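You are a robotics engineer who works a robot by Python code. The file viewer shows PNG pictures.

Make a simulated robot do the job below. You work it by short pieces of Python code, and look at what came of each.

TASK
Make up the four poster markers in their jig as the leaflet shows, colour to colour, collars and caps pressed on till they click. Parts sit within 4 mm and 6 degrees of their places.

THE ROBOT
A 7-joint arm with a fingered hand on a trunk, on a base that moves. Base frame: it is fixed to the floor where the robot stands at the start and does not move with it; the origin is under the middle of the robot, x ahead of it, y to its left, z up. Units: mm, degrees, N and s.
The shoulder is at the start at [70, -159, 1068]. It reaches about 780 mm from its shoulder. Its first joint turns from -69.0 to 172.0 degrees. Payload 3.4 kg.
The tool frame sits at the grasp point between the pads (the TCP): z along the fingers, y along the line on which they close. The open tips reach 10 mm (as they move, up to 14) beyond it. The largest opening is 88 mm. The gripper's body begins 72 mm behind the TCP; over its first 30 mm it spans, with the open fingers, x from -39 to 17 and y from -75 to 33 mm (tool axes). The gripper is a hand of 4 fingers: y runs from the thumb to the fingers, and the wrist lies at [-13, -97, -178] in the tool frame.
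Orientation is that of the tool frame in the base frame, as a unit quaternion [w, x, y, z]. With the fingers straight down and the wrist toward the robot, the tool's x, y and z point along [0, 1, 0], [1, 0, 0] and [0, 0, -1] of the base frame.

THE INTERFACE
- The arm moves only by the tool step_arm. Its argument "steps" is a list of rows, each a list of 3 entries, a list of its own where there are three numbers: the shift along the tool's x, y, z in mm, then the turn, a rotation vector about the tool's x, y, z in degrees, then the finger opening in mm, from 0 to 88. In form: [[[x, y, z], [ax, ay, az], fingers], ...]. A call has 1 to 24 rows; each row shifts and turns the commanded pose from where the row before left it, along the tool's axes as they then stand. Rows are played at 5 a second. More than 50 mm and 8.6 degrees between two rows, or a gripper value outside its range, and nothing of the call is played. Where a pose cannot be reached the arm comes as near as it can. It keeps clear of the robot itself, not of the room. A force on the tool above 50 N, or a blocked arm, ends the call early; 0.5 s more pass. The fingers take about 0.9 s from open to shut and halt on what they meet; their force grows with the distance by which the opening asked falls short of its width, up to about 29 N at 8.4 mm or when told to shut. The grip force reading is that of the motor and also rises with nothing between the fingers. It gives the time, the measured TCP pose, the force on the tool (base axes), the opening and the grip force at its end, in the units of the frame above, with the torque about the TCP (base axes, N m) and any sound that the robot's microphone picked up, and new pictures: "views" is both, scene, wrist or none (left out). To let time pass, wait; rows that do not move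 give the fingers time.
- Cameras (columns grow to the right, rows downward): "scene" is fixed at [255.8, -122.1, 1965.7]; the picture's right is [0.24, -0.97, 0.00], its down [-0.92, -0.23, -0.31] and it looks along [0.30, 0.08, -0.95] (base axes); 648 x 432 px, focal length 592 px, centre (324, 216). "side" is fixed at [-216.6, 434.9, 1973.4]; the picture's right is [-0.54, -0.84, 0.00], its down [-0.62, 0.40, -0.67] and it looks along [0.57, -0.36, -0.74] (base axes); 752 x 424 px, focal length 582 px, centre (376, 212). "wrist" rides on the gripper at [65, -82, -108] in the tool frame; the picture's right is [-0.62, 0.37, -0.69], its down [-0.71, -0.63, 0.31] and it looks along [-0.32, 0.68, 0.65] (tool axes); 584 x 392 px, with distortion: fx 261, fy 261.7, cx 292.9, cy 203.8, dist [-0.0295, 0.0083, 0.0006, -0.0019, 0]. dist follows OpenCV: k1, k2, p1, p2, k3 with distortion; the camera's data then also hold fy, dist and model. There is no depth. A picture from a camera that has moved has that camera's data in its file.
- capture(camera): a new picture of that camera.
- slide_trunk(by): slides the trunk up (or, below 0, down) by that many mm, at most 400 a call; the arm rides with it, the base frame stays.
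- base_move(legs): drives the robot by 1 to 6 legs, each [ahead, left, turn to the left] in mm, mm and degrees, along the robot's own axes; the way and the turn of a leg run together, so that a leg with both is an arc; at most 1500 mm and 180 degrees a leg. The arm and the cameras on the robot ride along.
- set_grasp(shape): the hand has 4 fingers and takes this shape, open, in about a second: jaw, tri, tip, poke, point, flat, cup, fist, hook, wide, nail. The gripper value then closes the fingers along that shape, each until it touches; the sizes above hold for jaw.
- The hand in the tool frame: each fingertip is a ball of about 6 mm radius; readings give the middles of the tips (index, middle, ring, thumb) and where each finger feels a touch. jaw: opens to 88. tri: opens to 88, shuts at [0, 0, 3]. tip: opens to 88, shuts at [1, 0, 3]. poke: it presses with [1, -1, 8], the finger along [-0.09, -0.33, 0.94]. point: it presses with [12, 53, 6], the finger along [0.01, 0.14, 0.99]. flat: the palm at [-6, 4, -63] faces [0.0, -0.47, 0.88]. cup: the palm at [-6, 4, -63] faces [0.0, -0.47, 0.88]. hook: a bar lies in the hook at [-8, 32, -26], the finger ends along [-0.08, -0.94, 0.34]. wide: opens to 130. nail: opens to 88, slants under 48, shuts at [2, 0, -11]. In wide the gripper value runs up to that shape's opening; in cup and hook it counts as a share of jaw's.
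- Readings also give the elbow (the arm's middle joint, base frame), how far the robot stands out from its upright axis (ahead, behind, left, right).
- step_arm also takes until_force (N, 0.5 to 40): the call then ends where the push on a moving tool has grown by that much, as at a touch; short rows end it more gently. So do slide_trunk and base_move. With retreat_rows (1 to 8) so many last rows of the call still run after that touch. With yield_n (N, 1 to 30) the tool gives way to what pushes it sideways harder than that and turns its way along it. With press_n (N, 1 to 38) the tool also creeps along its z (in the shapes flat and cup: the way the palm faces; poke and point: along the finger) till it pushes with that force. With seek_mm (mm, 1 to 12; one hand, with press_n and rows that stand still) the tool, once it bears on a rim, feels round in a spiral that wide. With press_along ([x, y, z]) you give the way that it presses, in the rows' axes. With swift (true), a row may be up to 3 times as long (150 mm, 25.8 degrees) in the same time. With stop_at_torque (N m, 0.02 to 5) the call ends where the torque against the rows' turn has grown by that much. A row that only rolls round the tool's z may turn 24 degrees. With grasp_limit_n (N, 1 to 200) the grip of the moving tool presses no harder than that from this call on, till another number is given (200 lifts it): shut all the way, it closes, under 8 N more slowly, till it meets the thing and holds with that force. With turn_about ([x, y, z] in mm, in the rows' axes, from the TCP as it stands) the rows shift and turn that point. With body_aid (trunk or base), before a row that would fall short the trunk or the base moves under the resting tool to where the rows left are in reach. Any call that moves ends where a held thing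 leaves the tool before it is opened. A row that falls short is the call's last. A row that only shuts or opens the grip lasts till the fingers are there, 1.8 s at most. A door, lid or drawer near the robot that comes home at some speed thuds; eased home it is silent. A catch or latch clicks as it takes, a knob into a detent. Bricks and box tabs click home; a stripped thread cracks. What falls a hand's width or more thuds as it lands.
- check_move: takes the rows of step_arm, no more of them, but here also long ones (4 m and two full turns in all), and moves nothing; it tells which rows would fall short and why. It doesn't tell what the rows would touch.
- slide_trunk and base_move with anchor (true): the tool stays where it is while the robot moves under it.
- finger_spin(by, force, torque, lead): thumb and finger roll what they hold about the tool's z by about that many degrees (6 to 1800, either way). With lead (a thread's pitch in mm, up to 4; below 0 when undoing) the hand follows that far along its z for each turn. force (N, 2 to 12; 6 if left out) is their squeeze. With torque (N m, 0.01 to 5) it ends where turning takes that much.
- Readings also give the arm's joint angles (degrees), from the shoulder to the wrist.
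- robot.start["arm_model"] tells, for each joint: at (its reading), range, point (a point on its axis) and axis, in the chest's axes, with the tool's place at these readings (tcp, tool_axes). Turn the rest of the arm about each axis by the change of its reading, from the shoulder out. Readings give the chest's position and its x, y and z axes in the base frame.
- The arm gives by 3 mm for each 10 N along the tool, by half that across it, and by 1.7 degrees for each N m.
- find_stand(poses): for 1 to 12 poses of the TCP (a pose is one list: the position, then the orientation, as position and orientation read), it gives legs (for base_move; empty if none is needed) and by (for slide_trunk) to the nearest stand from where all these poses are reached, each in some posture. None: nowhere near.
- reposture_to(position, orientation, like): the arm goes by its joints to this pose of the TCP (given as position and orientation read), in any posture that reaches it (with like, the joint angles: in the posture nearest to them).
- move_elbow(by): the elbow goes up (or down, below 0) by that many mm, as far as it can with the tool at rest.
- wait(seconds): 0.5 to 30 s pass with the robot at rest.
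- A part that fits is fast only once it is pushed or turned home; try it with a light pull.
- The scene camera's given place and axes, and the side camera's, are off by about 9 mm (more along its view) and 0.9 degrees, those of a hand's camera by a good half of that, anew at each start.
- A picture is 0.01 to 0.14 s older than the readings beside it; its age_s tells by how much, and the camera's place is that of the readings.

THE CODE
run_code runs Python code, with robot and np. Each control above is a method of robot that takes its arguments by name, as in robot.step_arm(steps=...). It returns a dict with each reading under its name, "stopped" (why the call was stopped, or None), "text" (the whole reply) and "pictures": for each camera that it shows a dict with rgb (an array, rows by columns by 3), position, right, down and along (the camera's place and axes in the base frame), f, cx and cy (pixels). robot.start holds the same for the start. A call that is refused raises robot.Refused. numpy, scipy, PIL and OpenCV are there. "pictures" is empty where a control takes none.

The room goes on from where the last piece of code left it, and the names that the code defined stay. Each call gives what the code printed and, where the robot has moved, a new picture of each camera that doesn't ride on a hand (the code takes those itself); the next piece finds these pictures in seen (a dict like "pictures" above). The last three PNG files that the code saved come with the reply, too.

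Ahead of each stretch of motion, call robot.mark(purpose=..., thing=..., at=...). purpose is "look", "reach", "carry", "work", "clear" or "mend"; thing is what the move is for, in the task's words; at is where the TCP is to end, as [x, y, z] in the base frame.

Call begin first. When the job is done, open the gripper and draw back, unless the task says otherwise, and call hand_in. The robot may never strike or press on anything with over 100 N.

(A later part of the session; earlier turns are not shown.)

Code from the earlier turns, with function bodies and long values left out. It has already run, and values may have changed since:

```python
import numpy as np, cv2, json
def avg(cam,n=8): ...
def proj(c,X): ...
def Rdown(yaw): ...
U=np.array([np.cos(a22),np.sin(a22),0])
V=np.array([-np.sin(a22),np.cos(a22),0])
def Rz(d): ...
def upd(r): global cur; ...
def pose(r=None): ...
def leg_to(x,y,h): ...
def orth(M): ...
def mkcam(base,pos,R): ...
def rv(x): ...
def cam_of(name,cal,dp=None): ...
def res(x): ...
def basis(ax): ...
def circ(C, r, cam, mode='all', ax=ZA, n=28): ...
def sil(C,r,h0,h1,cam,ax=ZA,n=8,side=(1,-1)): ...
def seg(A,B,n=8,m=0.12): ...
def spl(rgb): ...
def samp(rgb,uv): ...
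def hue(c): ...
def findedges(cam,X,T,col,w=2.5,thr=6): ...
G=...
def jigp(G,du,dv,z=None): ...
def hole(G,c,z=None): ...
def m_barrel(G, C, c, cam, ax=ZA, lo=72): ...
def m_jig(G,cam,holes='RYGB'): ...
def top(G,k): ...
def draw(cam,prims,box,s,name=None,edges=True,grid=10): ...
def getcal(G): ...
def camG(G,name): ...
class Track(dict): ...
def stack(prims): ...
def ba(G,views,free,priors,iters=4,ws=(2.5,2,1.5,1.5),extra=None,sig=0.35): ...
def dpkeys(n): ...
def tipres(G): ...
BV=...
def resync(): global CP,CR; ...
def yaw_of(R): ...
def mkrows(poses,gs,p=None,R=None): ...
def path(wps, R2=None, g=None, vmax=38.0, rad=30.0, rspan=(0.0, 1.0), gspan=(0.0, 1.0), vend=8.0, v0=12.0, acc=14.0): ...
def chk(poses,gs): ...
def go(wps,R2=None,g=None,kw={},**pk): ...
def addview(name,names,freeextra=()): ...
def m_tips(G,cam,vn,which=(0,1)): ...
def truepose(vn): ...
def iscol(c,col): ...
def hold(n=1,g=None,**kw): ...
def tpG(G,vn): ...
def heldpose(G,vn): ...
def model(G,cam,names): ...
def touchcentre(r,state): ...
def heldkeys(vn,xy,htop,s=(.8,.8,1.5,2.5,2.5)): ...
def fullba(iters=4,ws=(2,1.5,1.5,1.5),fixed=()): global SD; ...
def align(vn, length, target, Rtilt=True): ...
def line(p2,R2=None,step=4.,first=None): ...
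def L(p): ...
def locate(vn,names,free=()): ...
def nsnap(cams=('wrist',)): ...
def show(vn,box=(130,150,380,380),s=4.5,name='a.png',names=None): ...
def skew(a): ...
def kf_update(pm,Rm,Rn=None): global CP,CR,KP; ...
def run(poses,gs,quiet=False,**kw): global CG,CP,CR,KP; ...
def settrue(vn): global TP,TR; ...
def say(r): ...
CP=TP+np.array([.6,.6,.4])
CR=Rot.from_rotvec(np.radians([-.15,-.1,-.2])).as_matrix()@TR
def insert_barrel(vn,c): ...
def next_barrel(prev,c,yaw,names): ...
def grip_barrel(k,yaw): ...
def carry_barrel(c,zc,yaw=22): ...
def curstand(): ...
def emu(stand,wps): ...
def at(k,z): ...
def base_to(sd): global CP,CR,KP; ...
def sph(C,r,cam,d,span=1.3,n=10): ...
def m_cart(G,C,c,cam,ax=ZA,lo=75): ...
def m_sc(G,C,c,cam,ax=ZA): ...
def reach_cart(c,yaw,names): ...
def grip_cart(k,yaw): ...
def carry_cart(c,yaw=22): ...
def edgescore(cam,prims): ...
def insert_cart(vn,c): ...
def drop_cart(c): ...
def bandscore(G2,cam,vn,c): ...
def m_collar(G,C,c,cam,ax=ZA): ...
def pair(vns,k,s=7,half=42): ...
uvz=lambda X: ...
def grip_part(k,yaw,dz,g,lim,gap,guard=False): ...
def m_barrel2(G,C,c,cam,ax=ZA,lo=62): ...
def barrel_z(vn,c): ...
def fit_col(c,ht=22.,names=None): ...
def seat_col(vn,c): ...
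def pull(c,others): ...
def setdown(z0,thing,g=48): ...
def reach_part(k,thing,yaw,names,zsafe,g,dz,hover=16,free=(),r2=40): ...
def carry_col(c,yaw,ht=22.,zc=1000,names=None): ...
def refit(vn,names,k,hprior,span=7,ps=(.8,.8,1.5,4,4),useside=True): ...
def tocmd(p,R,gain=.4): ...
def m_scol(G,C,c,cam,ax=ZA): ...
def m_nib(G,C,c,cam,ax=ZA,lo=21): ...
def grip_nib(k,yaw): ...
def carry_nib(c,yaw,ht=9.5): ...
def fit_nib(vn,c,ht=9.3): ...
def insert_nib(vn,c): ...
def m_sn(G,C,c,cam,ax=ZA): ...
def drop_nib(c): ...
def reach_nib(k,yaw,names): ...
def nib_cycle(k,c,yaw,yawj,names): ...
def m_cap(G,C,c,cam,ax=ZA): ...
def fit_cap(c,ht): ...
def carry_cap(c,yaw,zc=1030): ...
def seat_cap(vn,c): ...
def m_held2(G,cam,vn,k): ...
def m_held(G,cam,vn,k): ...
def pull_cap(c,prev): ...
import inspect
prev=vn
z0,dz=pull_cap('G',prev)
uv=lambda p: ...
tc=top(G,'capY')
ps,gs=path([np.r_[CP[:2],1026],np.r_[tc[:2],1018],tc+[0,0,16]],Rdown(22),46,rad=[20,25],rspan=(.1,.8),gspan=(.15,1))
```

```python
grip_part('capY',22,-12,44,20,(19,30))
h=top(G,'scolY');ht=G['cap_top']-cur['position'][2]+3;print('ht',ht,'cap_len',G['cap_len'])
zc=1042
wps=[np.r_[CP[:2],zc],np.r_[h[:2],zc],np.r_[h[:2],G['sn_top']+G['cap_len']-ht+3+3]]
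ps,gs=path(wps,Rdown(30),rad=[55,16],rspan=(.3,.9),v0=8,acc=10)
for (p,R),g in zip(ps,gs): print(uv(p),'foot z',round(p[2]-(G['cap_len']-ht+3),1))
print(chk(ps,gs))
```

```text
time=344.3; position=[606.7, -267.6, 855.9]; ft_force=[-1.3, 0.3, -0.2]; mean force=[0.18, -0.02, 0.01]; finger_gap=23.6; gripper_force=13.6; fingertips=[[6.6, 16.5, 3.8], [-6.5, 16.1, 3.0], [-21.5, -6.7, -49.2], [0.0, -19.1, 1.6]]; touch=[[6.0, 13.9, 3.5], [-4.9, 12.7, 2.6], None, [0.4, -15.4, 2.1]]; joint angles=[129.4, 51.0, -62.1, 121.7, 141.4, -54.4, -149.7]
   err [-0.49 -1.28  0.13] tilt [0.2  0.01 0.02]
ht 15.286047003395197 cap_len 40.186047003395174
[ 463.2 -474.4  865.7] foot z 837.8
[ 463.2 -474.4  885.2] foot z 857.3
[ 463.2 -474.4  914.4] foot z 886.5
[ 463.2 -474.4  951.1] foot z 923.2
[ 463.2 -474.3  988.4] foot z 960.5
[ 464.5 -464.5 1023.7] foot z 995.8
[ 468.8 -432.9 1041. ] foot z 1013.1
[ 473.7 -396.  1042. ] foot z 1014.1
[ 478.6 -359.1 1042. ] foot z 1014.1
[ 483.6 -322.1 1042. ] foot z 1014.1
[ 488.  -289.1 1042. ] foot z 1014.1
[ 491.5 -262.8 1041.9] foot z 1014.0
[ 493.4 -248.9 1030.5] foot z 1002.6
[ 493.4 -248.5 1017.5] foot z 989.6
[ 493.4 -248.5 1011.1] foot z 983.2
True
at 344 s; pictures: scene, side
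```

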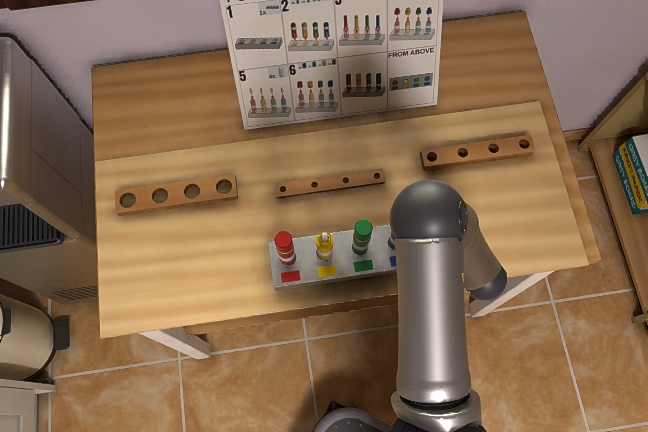

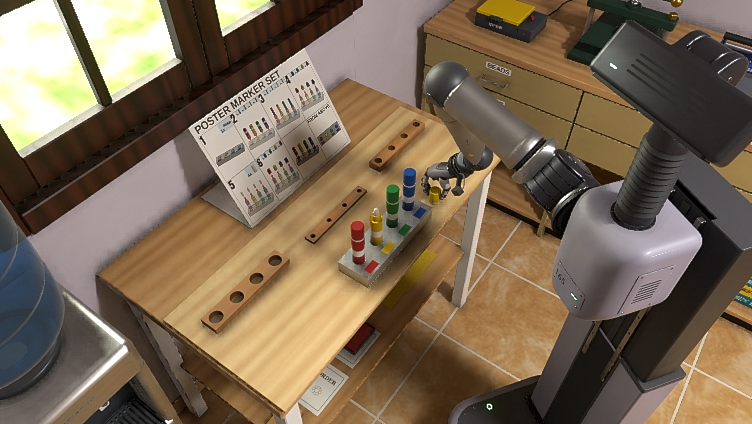

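```python
robot.mark(purpose='carry',thing='yellow cap',at=L(h+[0,0,12]))
r=go(wps,Rdown(30),rad=[55,16],rspan=(.3,.9),v0=8,acc=10)
vn=fit_cap('Y',ht)
```

```text
time=347.8; position=[550.0, -43.6, 1011.9]; ft_force=[0.4, 0.5, -0.3]; finger_gap=21.0; gripper_force=20.2; fingertips=[[7.5, 16.6, 3.4], [-7.9, 15.8, 2.6], [-21.4, -4.3, -54.8], [0.1, -17.7, 1.5]]; touch=[[5.6, 13.6, 3.1], [-6.6, 13.0, 4.7], None, [-0.1, -15.2, 1.9]]; joint angles=[133.8, -11.3, -54.0, 135.0, 125.3, -35.8, -98.5]
   err [-0.58  1.98  0.8 ] tilt [0.02 0.26 0.41]
cam in tool [  64.68  -81.69 -108.94] [-0.01 -0.13 -0.08]
{'79_wrist': (210, 0.25)}
start 1726.2457503407395 [ 0.45  0.24 16.59  0.22  1.12]
{'79_wrist': (239, 0.12)}
79_wrist [ 0.04 -0.59 -0.25  0.04  0.09 -0.11] held [ 0.29  0.31 16.16 -0.17  1.19] sd [0.28 0.38 0.57 0.45 0.51]
{'79_wrist': (23, 0.25)}
collar - hole [ 0.4  -0.84 98.94] foot - collar top [-0.92  1.86 22.13] axis [1.46 0.39]
true-cmd [-0.39  1.06  0.37] [0.06 0.32 0.26]
at 348 s; pictures: scene, side, a.png
```

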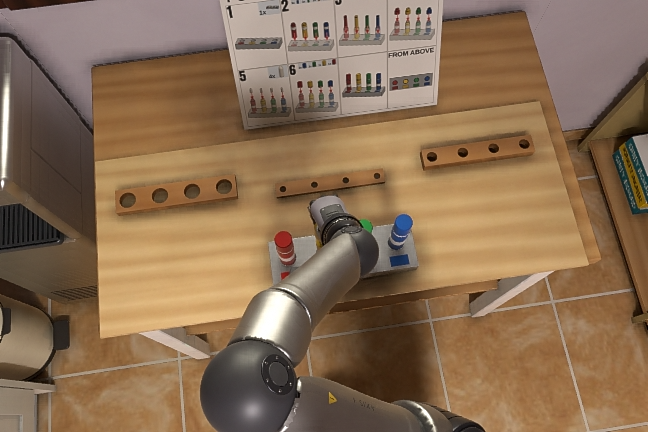

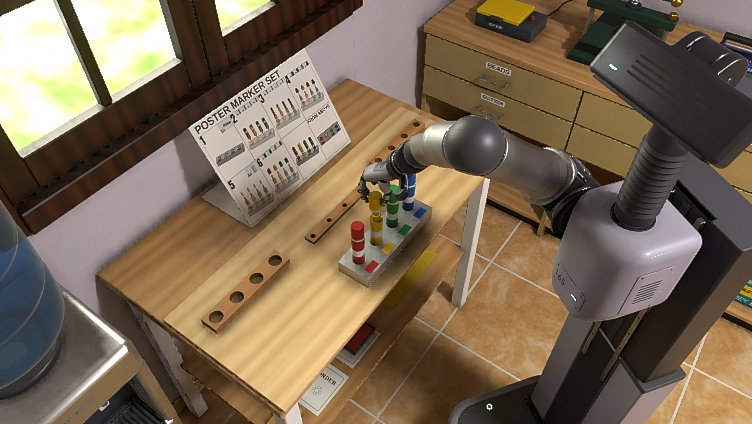

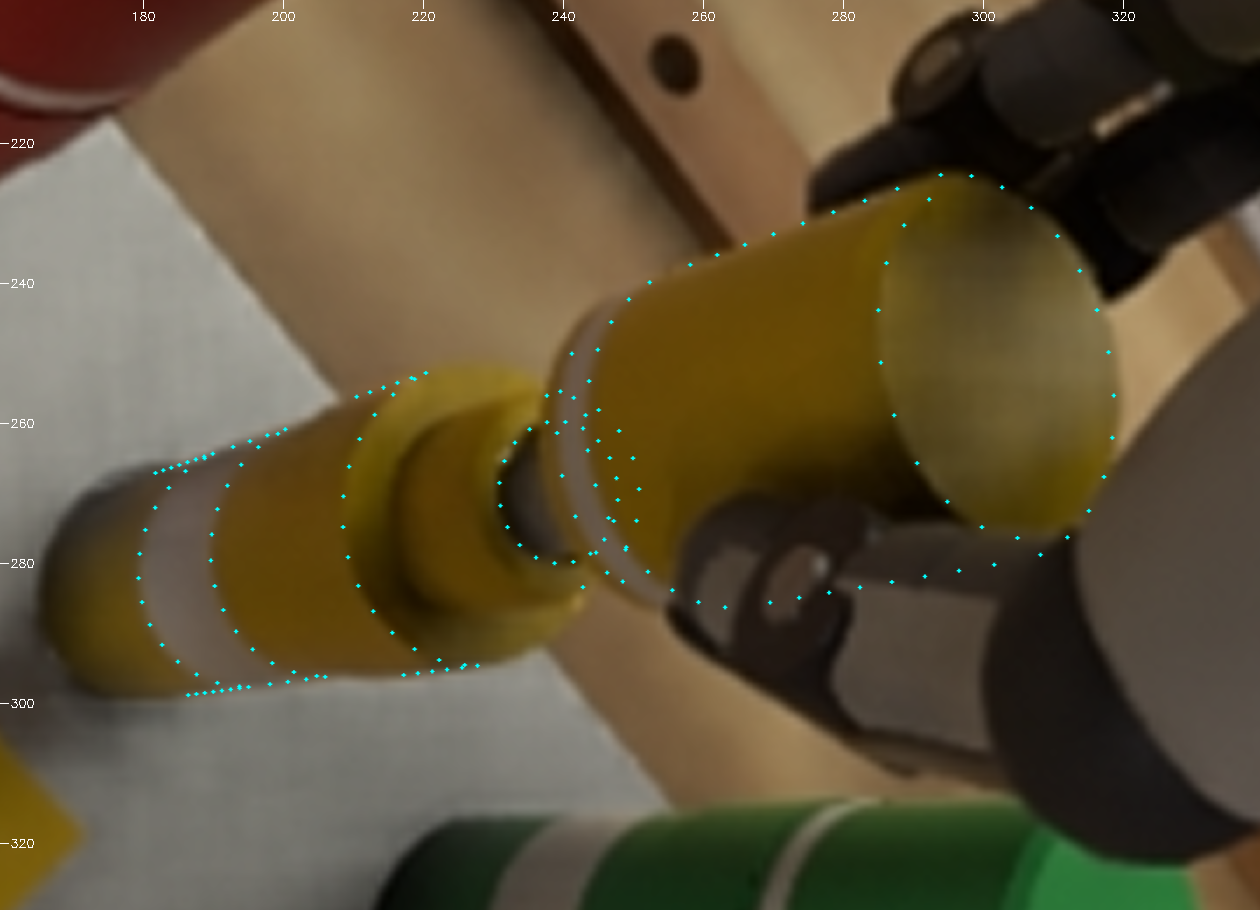

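```python
prev=vn;r=seat_cap(vn,'Y')
if r.get('heard'):
    z0,dz=pull_cap('Y',prev);print(z0,dz)
```

```text
true-cmd [-0.39  1.06  0.37] [0.06 0.32 0.26]
stopped=stopped in row 15: the force on the tool changed by as much as was asked; the commanded pose now lies on the row's line, as far along as the tool got; time=351.2; position=[551.2, -44.4, 975.3]; ft_force=[-0.9, -0.8, 3.7]; finger_gap=20.6; gripper_force=20.5; fingertips=[[7.5, 16.6, 3.4], [-8.7, 15.9, 3.0], [-21.4, -4.3, -54.8], [0.1, -17.7, 1.5]]; touch=[[5.7, 14.7, 2.9], [-6.2, 14.1, 4.2], None, [0.1, -14.4, 2.1]]; joint angles=[123.6, -10.7, -52.6, 134.6, 138.3, -42.1, -104.4]; heard=snap
   err [ 0.78  2.27 12.43] tilt [0.07 0.03 0.05]
foot below collar top 14.074382010684758 heard snap
time=352.3; position=[550.1, -47.5, 980.0]; ft_force=[-0.3, 0.9, -0.9]; finger_gap=20.5; gripper_force=19.6; fingertips=[[7.5, 16.6, 3.4], [-8.7, 15.9, 3.0], [-21.4, -4.3, -54.8], [0.1, -17.7, 1.5]]; touch=[[5.6, 14.0, 2.8], [-5.8, 13.6, 3.7], None, [-0.3, -15.1, 2.3]]; joint angles=[124.8, -11.3, -53.0, 135.2, 137.2, -41.7, -103.9]
cam in tool [  66.72  -80.61 -107.56] [0.14 0.05 0.29]
{'80_wrist': (152, 0.25)}
80_wrist [-0.08  0.02 -0.71  0.16  0.08  0.03]
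true-cmd [-0.47 -1.05 -1.35] [0.22 0.11 0.07]
{'80_wrist': (43, 0.12)}
cap top over barrel top 52.6 (seated: 53.1); barrel risen by 6.1
975.2987582668835 6.117737779992694
at 352 s; pictures: scene, side, b.png
```

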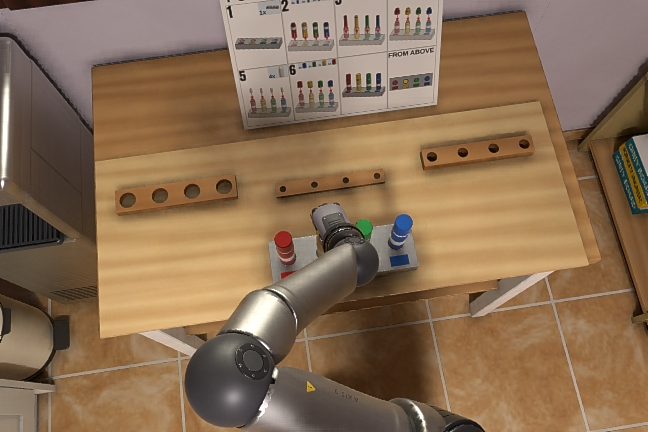

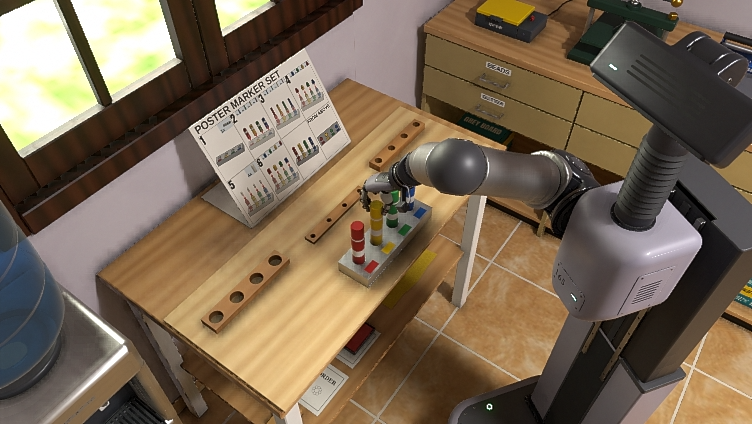

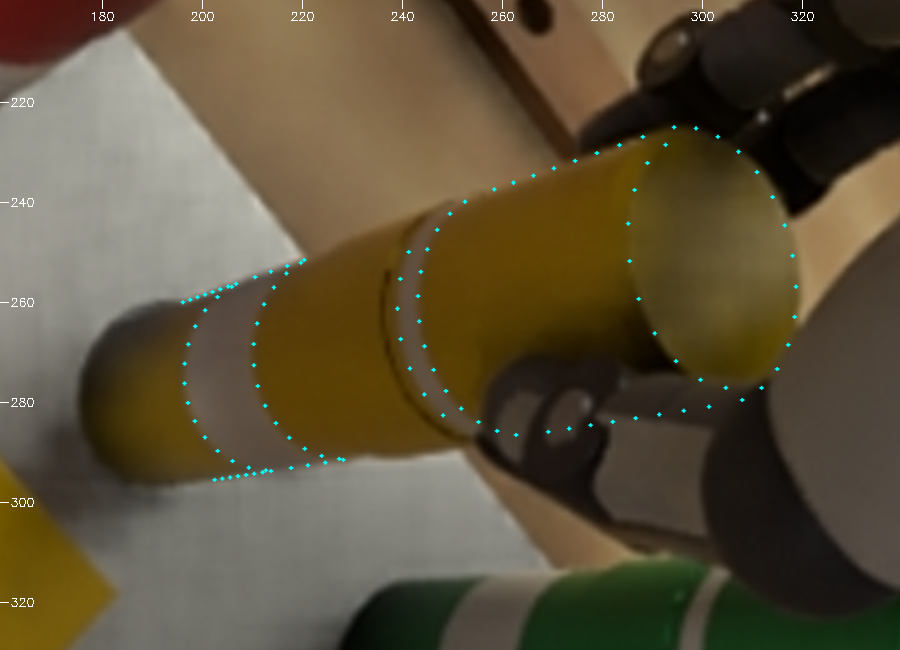

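```python
setdown(z0,'yellow cap')
for end in ([500,-70,1100],[480,-100,1100],[490,-130,1090],[520,-60,1110],[500,-200,1090]):
    ps,gs=path([np.r_[CP[:2],1060],end],CR,48,rad=[35])
    print(end,uv(np.array(end,float)),chk(ps,gs))
```

```text
CHECK would fall short: row 6, 7 (row 6: joint 4 at its end (1 is at the shoulder); short by 8.0 mm and 0.0 degrees; the last pose is in reach with the trunk moved by -50.0 mm; with body_aid the robot looks for a place from which the rows are in reach)
[500, -70, 1100] [ 437.4 -252.2 1100. ] False
CHECK would fall short: row 5, 6, 7, 8 (row 5: joint 4 at its end (1 is at the shoulder); short by 10.0 mm and 0.0 degrees; the last pose is in reach with the trunk moved by -100.0 mm; with body_aid the robot looks for a place from which the rows are in reach)
[480, -100, 1100] [ 407.6 -272.5 1100. ] False
CHECK would fall short: row 5, 6, 7, 8 (row 5: joint 4 at its end (1 is at the shoulder); short by 18.0 mm and 0.0 degrees; the last pose is in reach with the trunk moved by -100.0 mm; with body_aid the robot looks for a place from which the rows are in reach)
[490, -130, 1090] [ 405.6 -304.1 1090. ] False
CHECK would fall short: row 7 (row 7: the arm would meet the robot's body; short by 8.0 mm and 0.0 degrees; the last pose is in reach with the trunk moved by -50.0 mm; with body_aid the robot looks for a place from which the rows are in reach)
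[520, -60, 1110] [ 459.7 -250.4 1110. ] False
CHECK would fall short: row 5, 6, 7, 8, 9 (row 5: joint 4 at its end (1 is at the shoulder); short by 25.0 mm and 0.0 degrees; the last pose is in reach with the trunk moved by -100.0 mm; with body_aid the robot looks for a place from which the rows are in reach)
[500, -200, 1090] [ 388.7 -372.7 1090. ] False
at 355 s; pictures: scene, side
```

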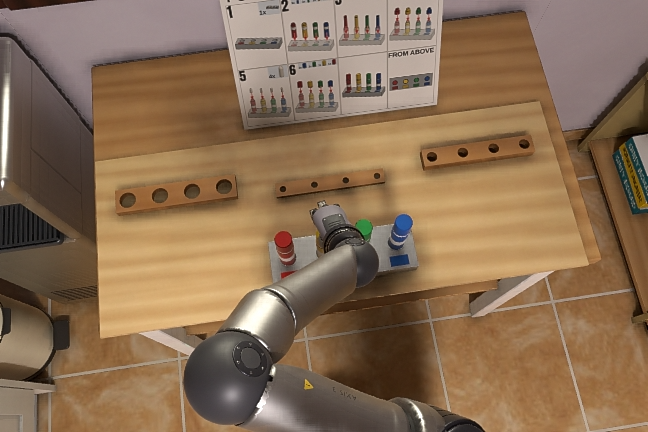

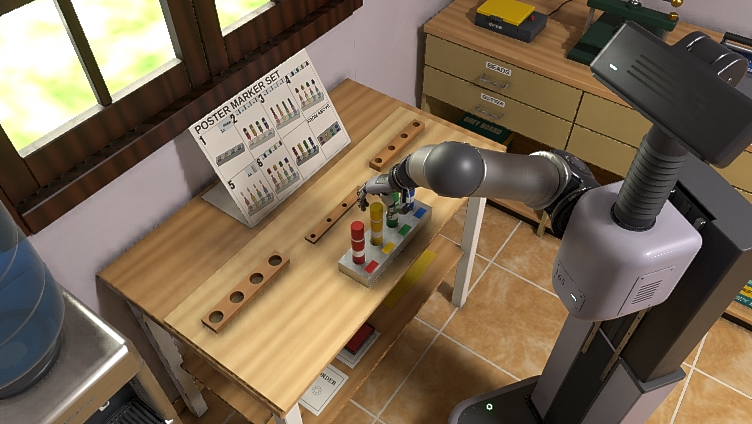

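```python
for end,yaw in (([551,-46,1110],30),([560,-60,1120],30),([600,-230,1100],22),([590,-260,1090],22),([570,-290,1090],15),([560,-320,1080],10)):
    ps,gs=path([np.r_[CP[:2],1065],end],Rdown(yaw),70,rad=[35],rspan=(.3,1),gspan=(.3,1))
    print(end,uv(np.array(end,float)),chk(ps,gs))
```

```text
[551, -46, 1110] [ 493.6 -249.1 1110. ] True
[560, -60, 1120] [ 496.7 -265.4 1120. ] True
[600, -230, 1100] [ 470.2 -438.  1100. ] True
[590, -260, 1090] [ 449.6 -462.1 1090. ] True
[570, -290, 1090] [ 419.9 -482.4 1090. ] True
CHECK would fall short: row 6, 7 (row 6: joint 4 at its end (1 is at the shoulder); short by 13.0 mm and 1.0 degrees; another posture of the arm reaches the last pose; with body_aid the robot looks for a place from which the rows are in reach)
[560, -320, 1080] [ 399.3 -506.5 1080. ] False
at 355 s; pictures: scene, side
```

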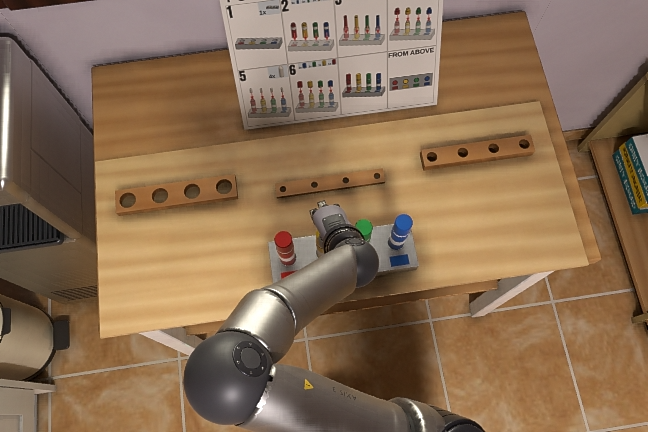

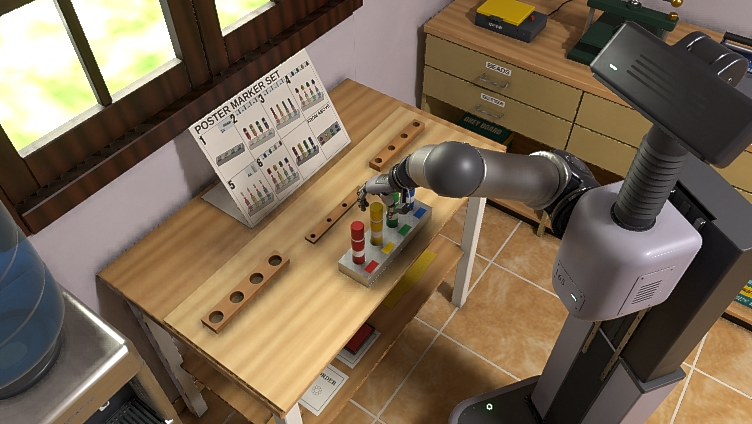

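```python
end=[570,-290,1090]
robot.mark(purpose='clear',thing='poster markers',at=end)
r=go([np.r_[CP[:2],1065],end],Rdown(15),80,rad=[35],rspan=(.3,1),gspan=(.3,1))
from PIL import Image
for cam,box,s in (('side',(320,150,450,300),7),('scene',(215,0,450,300),4)):
    ims=[robot.capture(camera=cam)['pictures'][cam]['rgb'].astype(float) for _ in range(5)]
    im=Image.fromarray(np.mean(ims,0).astype(np.uint8)).crop(box);im.resize((im.width*s,im.height*s),Image.LANCZOS).save('f_%s.png'%cam)
w=robot.capture(camera='wrist')['pictures']['wrist']['rgb'];Image.fromarray(w).resize((1168,784),Image.LANCZOS).save('f_wrist.png')
```

```text
time=359.1; position=[569.9, -289.2, 1088.3]; ft_force=[-0.2, -0.4, 0.7]; finger_gap=79.2; gripper_force=0.0; fingertips=[[7.7, 47.3, 2.8], [-8.2, 46.3, 3.5], [-20.7, -5.7, -46.8], [-0.4, -45.8, 2.1]]; joint angles=[150.3, 7.2, -100.4, 140.4, 94.3, -47.7, -108.2]
   err [-0.1  0.8 -1.7] tilt [ 0.   -0.   -0.14]
at 359 s; pictures: scene, side, f_side.png, f_scene.png, f_wrist.png
```

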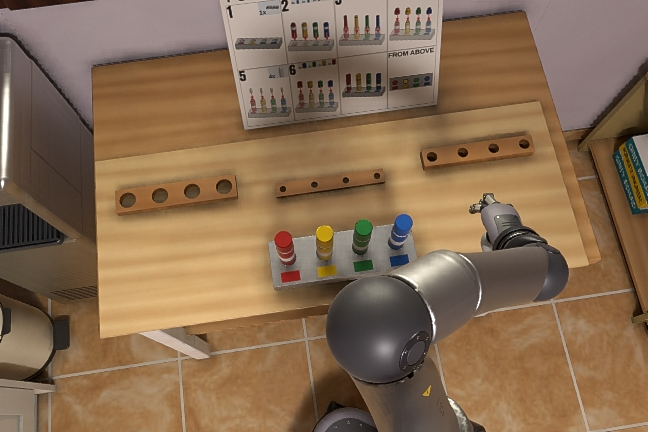

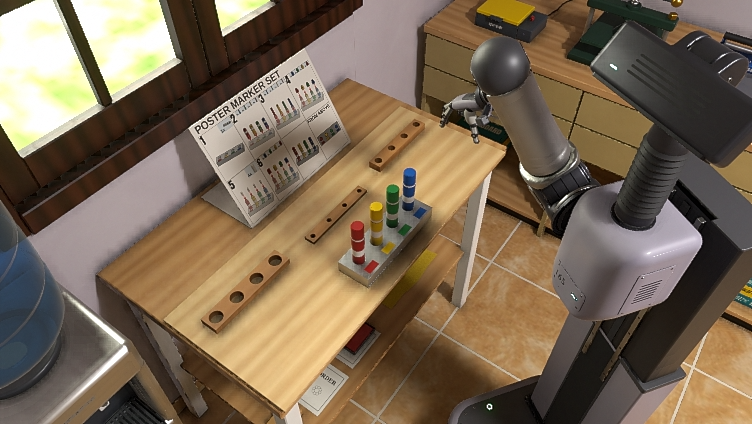

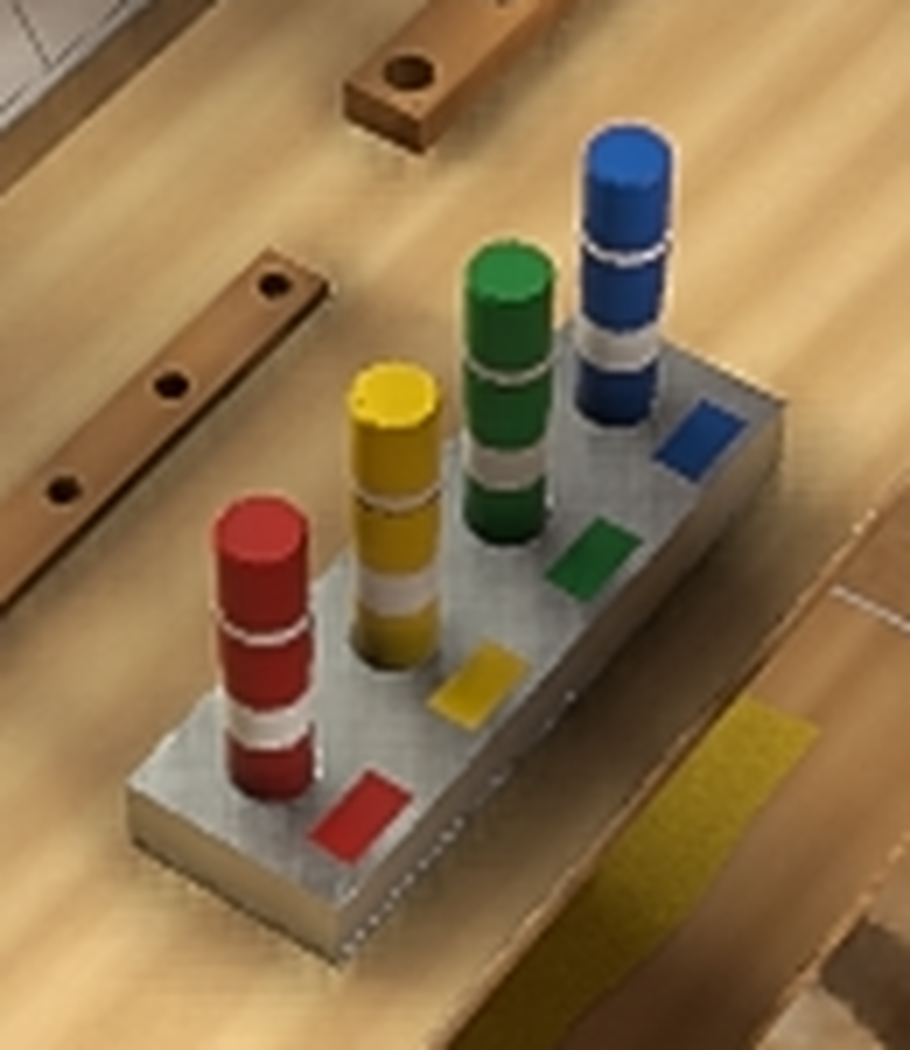

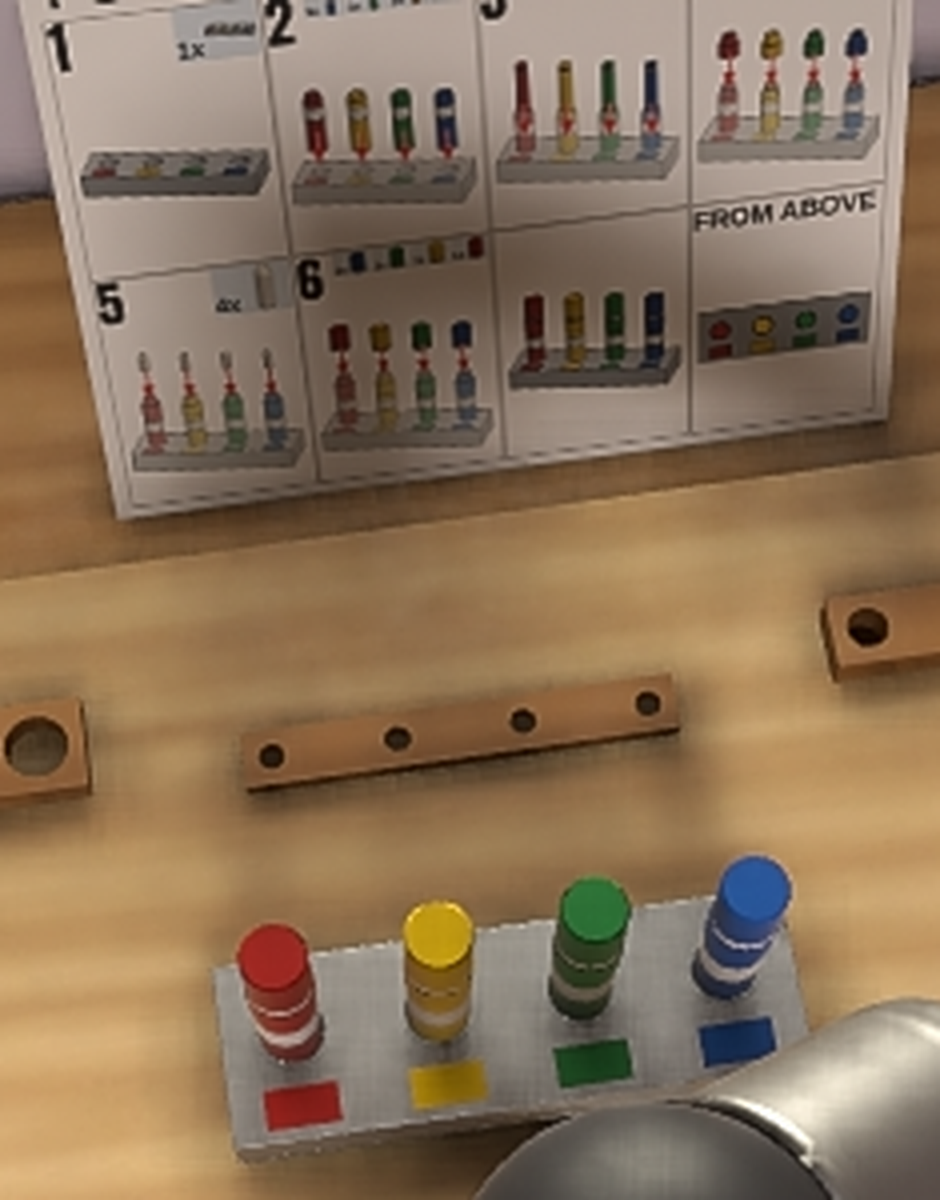

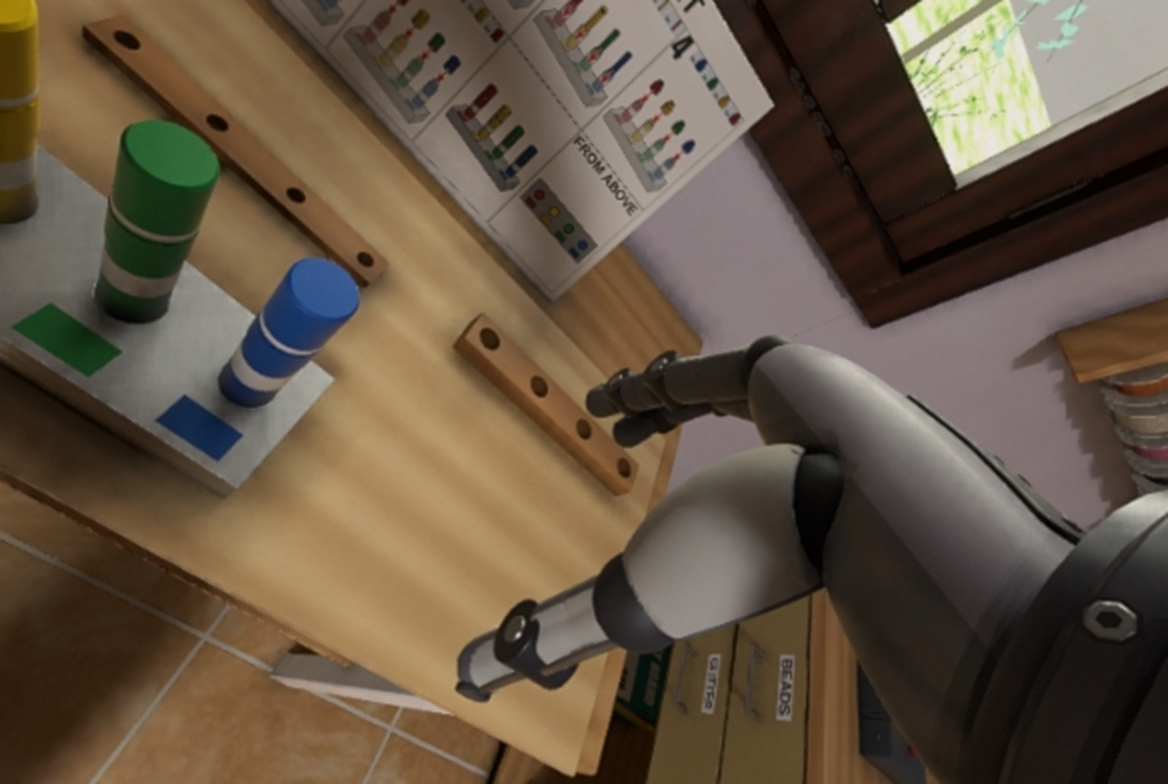

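```python
a=robot.start['pictures']['scene']['rgb'];b=robot.capture(camera='scene')['pictures']['scene']['rgb']
box=(90,90,570,310)
im=Image.fromarray(np.vstack([np.array(Image.fromarray(x).crop(box)) for x in (a,b)]));im.resize((im.width*2,im.height*2),Image.LANCZOS).save('cmp.png')
```

```text
at 359 s; pictures: cmp.png
```

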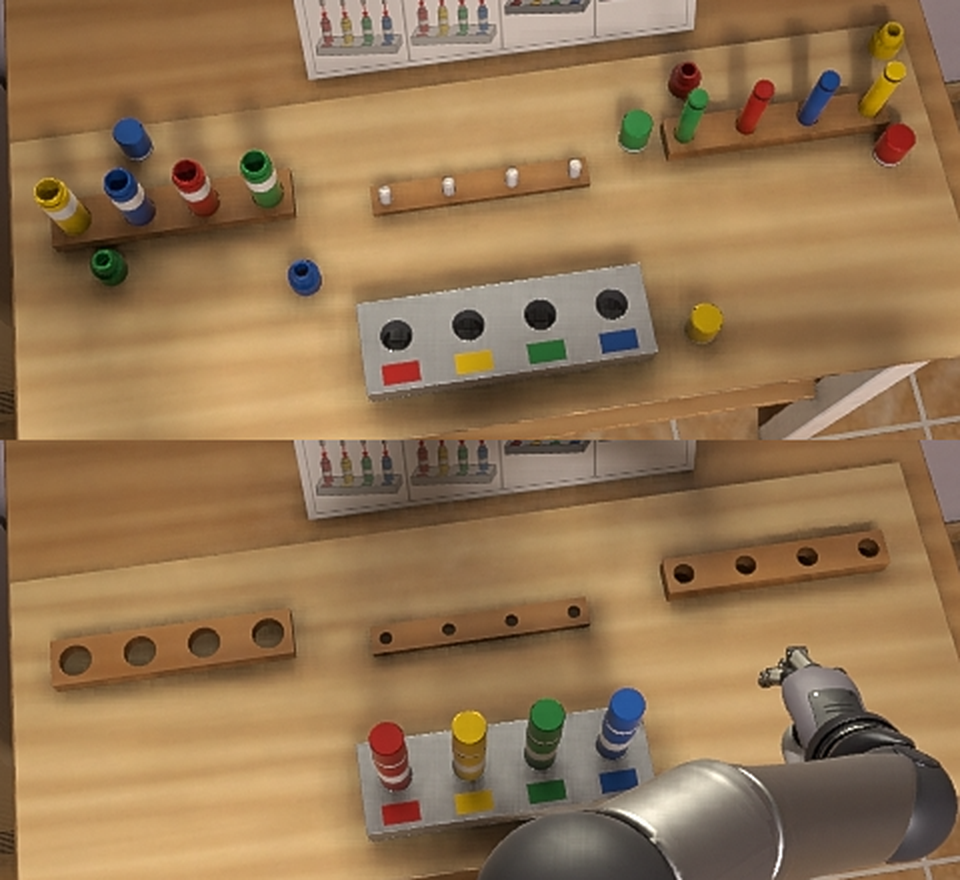

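```python
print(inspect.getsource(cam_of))
c1=camG(G,'0_scene') if '0_scene' in BV else None
print([k for k in BV if not k.endswith('wrist')][:10], type(c1))
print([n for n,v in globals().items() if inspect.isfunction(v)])
```

```text
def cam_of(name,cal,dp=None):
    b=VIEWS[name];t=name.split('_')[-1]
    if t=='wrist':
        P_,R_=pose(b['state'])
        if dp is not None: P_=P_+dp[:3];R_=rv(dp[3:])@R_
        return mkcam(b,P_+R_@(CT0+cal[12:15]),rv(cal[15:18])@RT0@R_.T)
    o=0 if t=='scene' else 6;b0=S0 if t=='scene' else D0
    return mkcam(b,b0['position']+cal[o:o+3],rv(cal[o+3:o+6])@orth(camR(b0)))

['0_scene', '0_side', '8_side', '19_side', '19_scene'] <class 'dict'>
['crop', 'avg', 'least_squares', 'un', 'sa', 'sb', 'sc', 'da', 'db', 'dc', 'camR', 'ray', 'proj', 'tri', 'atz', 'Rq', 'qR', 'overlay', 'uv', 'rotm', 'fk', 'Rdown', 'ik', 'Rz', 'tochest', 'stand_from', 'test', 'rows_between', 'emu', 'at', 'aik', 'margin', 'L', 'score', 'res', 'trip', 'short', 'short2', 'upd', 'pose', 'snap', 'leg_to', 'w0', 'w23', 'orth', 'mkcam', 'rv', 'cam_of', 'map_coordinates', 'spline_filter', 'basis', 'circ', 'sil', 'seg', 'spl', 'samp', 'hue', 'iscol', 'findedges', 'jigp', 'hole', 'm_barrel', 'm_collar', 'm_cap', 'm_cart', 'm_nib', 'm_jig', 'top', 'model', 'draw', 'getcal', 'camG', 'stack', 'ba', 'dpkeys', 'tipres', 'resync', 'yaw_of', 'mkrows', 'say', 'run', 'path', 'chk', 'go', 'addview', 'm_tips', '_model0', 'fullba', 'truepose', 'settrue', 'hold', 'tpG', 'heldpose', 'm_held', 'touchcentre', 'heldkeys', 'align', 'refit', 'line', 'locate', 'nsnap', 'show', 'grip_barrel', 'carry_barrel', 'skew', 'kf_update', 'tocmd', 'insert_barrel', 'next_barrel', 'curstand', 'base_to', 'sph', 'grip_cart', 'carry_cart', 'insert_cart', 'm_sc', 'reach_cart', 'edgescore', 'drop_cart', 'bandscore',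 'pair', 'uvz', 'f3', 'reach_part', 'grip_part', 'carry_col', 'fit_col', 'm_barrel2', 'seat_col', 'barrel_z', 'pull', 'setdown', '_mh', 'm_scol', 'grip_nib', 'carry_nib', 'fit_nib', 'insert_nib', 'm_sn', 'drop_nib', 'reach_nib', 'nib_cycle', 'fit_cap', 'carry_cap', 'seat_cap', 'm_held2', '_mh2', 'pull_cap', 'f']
at 359 s; pictures: none, as the robot has not moved
```

```python
import cv2
from scipy.optimize import least_squares as lsq
cs,cd=camG(G,'0_scene'),camG(G,'0_side')
ps_,pd_=avg('scene'),avg('side')
out=[]
def topcentre(p,c,P):
    # centroid of the evenly lit top face round the predicted pixel
    q=np.array(proj(c,P)).ravel()[:2];s=8
    x0,y0=int(q[0])-16,int(q[1])-16
    im=cv2.resize(p['f32'][y0:y0+33,x0:x0+33],None,fx=s,fy=s,interpolation=cv2.INTER_CUBIC)
    vis=np.clip(im,0,255).astype(np.uint8).copy()
    for t in np.linspace(0,2*np.pi,28):
        e=np.array(proj(c,P+15*np.array([np.cos(t),np.sin(t),0]))).ravel()[:2]
        cv2.circle(vis,(int((e[0]-x0+.5)*s),int((e[1]-y0+.5)*s)),1,(0,255,255),-1)
    k=(int((q[0]-x0+.5)*s),int((q[1]-y0+.5)*s));ref=im[k[1]-8:k[1]+8,k[0]-8:k[0]+8].mean((0,1))
    m=(np.linalg.norm(im-ref,axis=2)<.16*np.linalg.norm(ref)).astype(np.uint8)
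    m=cv2.morphologyEx(m,cv2.MORPH_OPEN,np.ones((15,15),np.uint8));n,lab=cv2.connectedComponents(m);yy,xx=np.nonzero(lab==lab[k[1],k[0]])
    return np.array([(xx.mean()+.5)/s-.5+x0,(yy.mean()+.5)/s-.5+y0]),vis
rows=[[],[]]
for c in 'RYGB':
    P=np.r_[hole(G,c)[:2],G['sb_top']+53.]
    a,v1=topcentre(ps_,cs,P);b,v2=topcentre(pd_,cd,P);rows[0].append(v1);rows[1].append(v2)
    r=lsq(lambda X:np.r_[np.array(proj(cs,X)).ravel()[:2]-a,np.array(proj(cd,X)).ravel()[:2]-b],P)
    print(c,'top - place',np.round(r.x-P,1),'px res',np.round(r.fun,2))
Image.fromarray(np.vstack([np.hstack(r) for r in rows])).save('tops.png')
```

```text
R top - place [-0.7  0.9  1.1] px res [ 0.01  0.03 -0.04 -0.02]
Y top - place [ 0. -1.  0.] px res [-0.02 -0.05  0.06  0.03]
G top - place [ 1.   0.4 -0.9] px res [-0.06 -0.13  0.18  0.07]
B top - place [-0.4 -0.7 -1.6] px res [-0.05 -0.09  0.14  0.05]
at 359 s; pictures: tops.png
```

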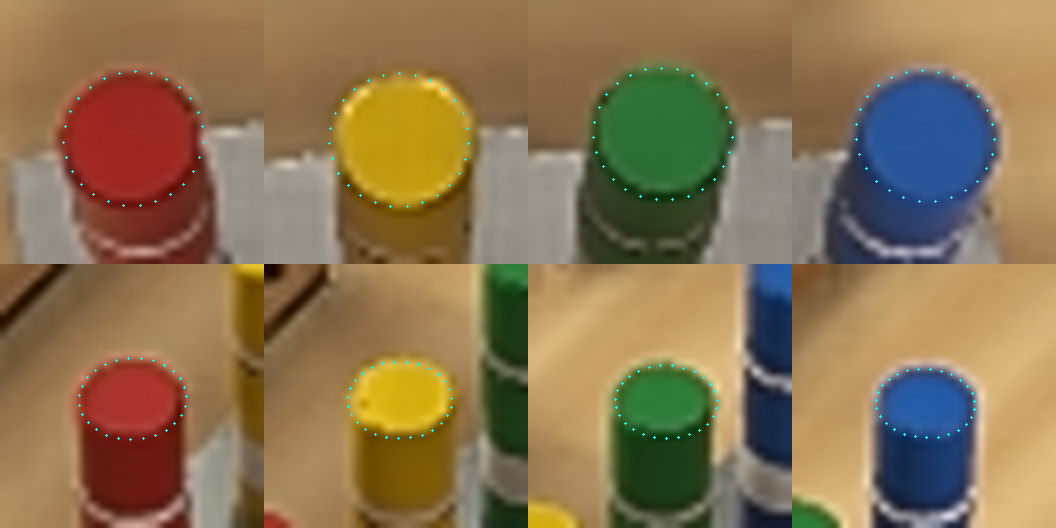

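Request:
hand_in()

```text
Handed in.
```

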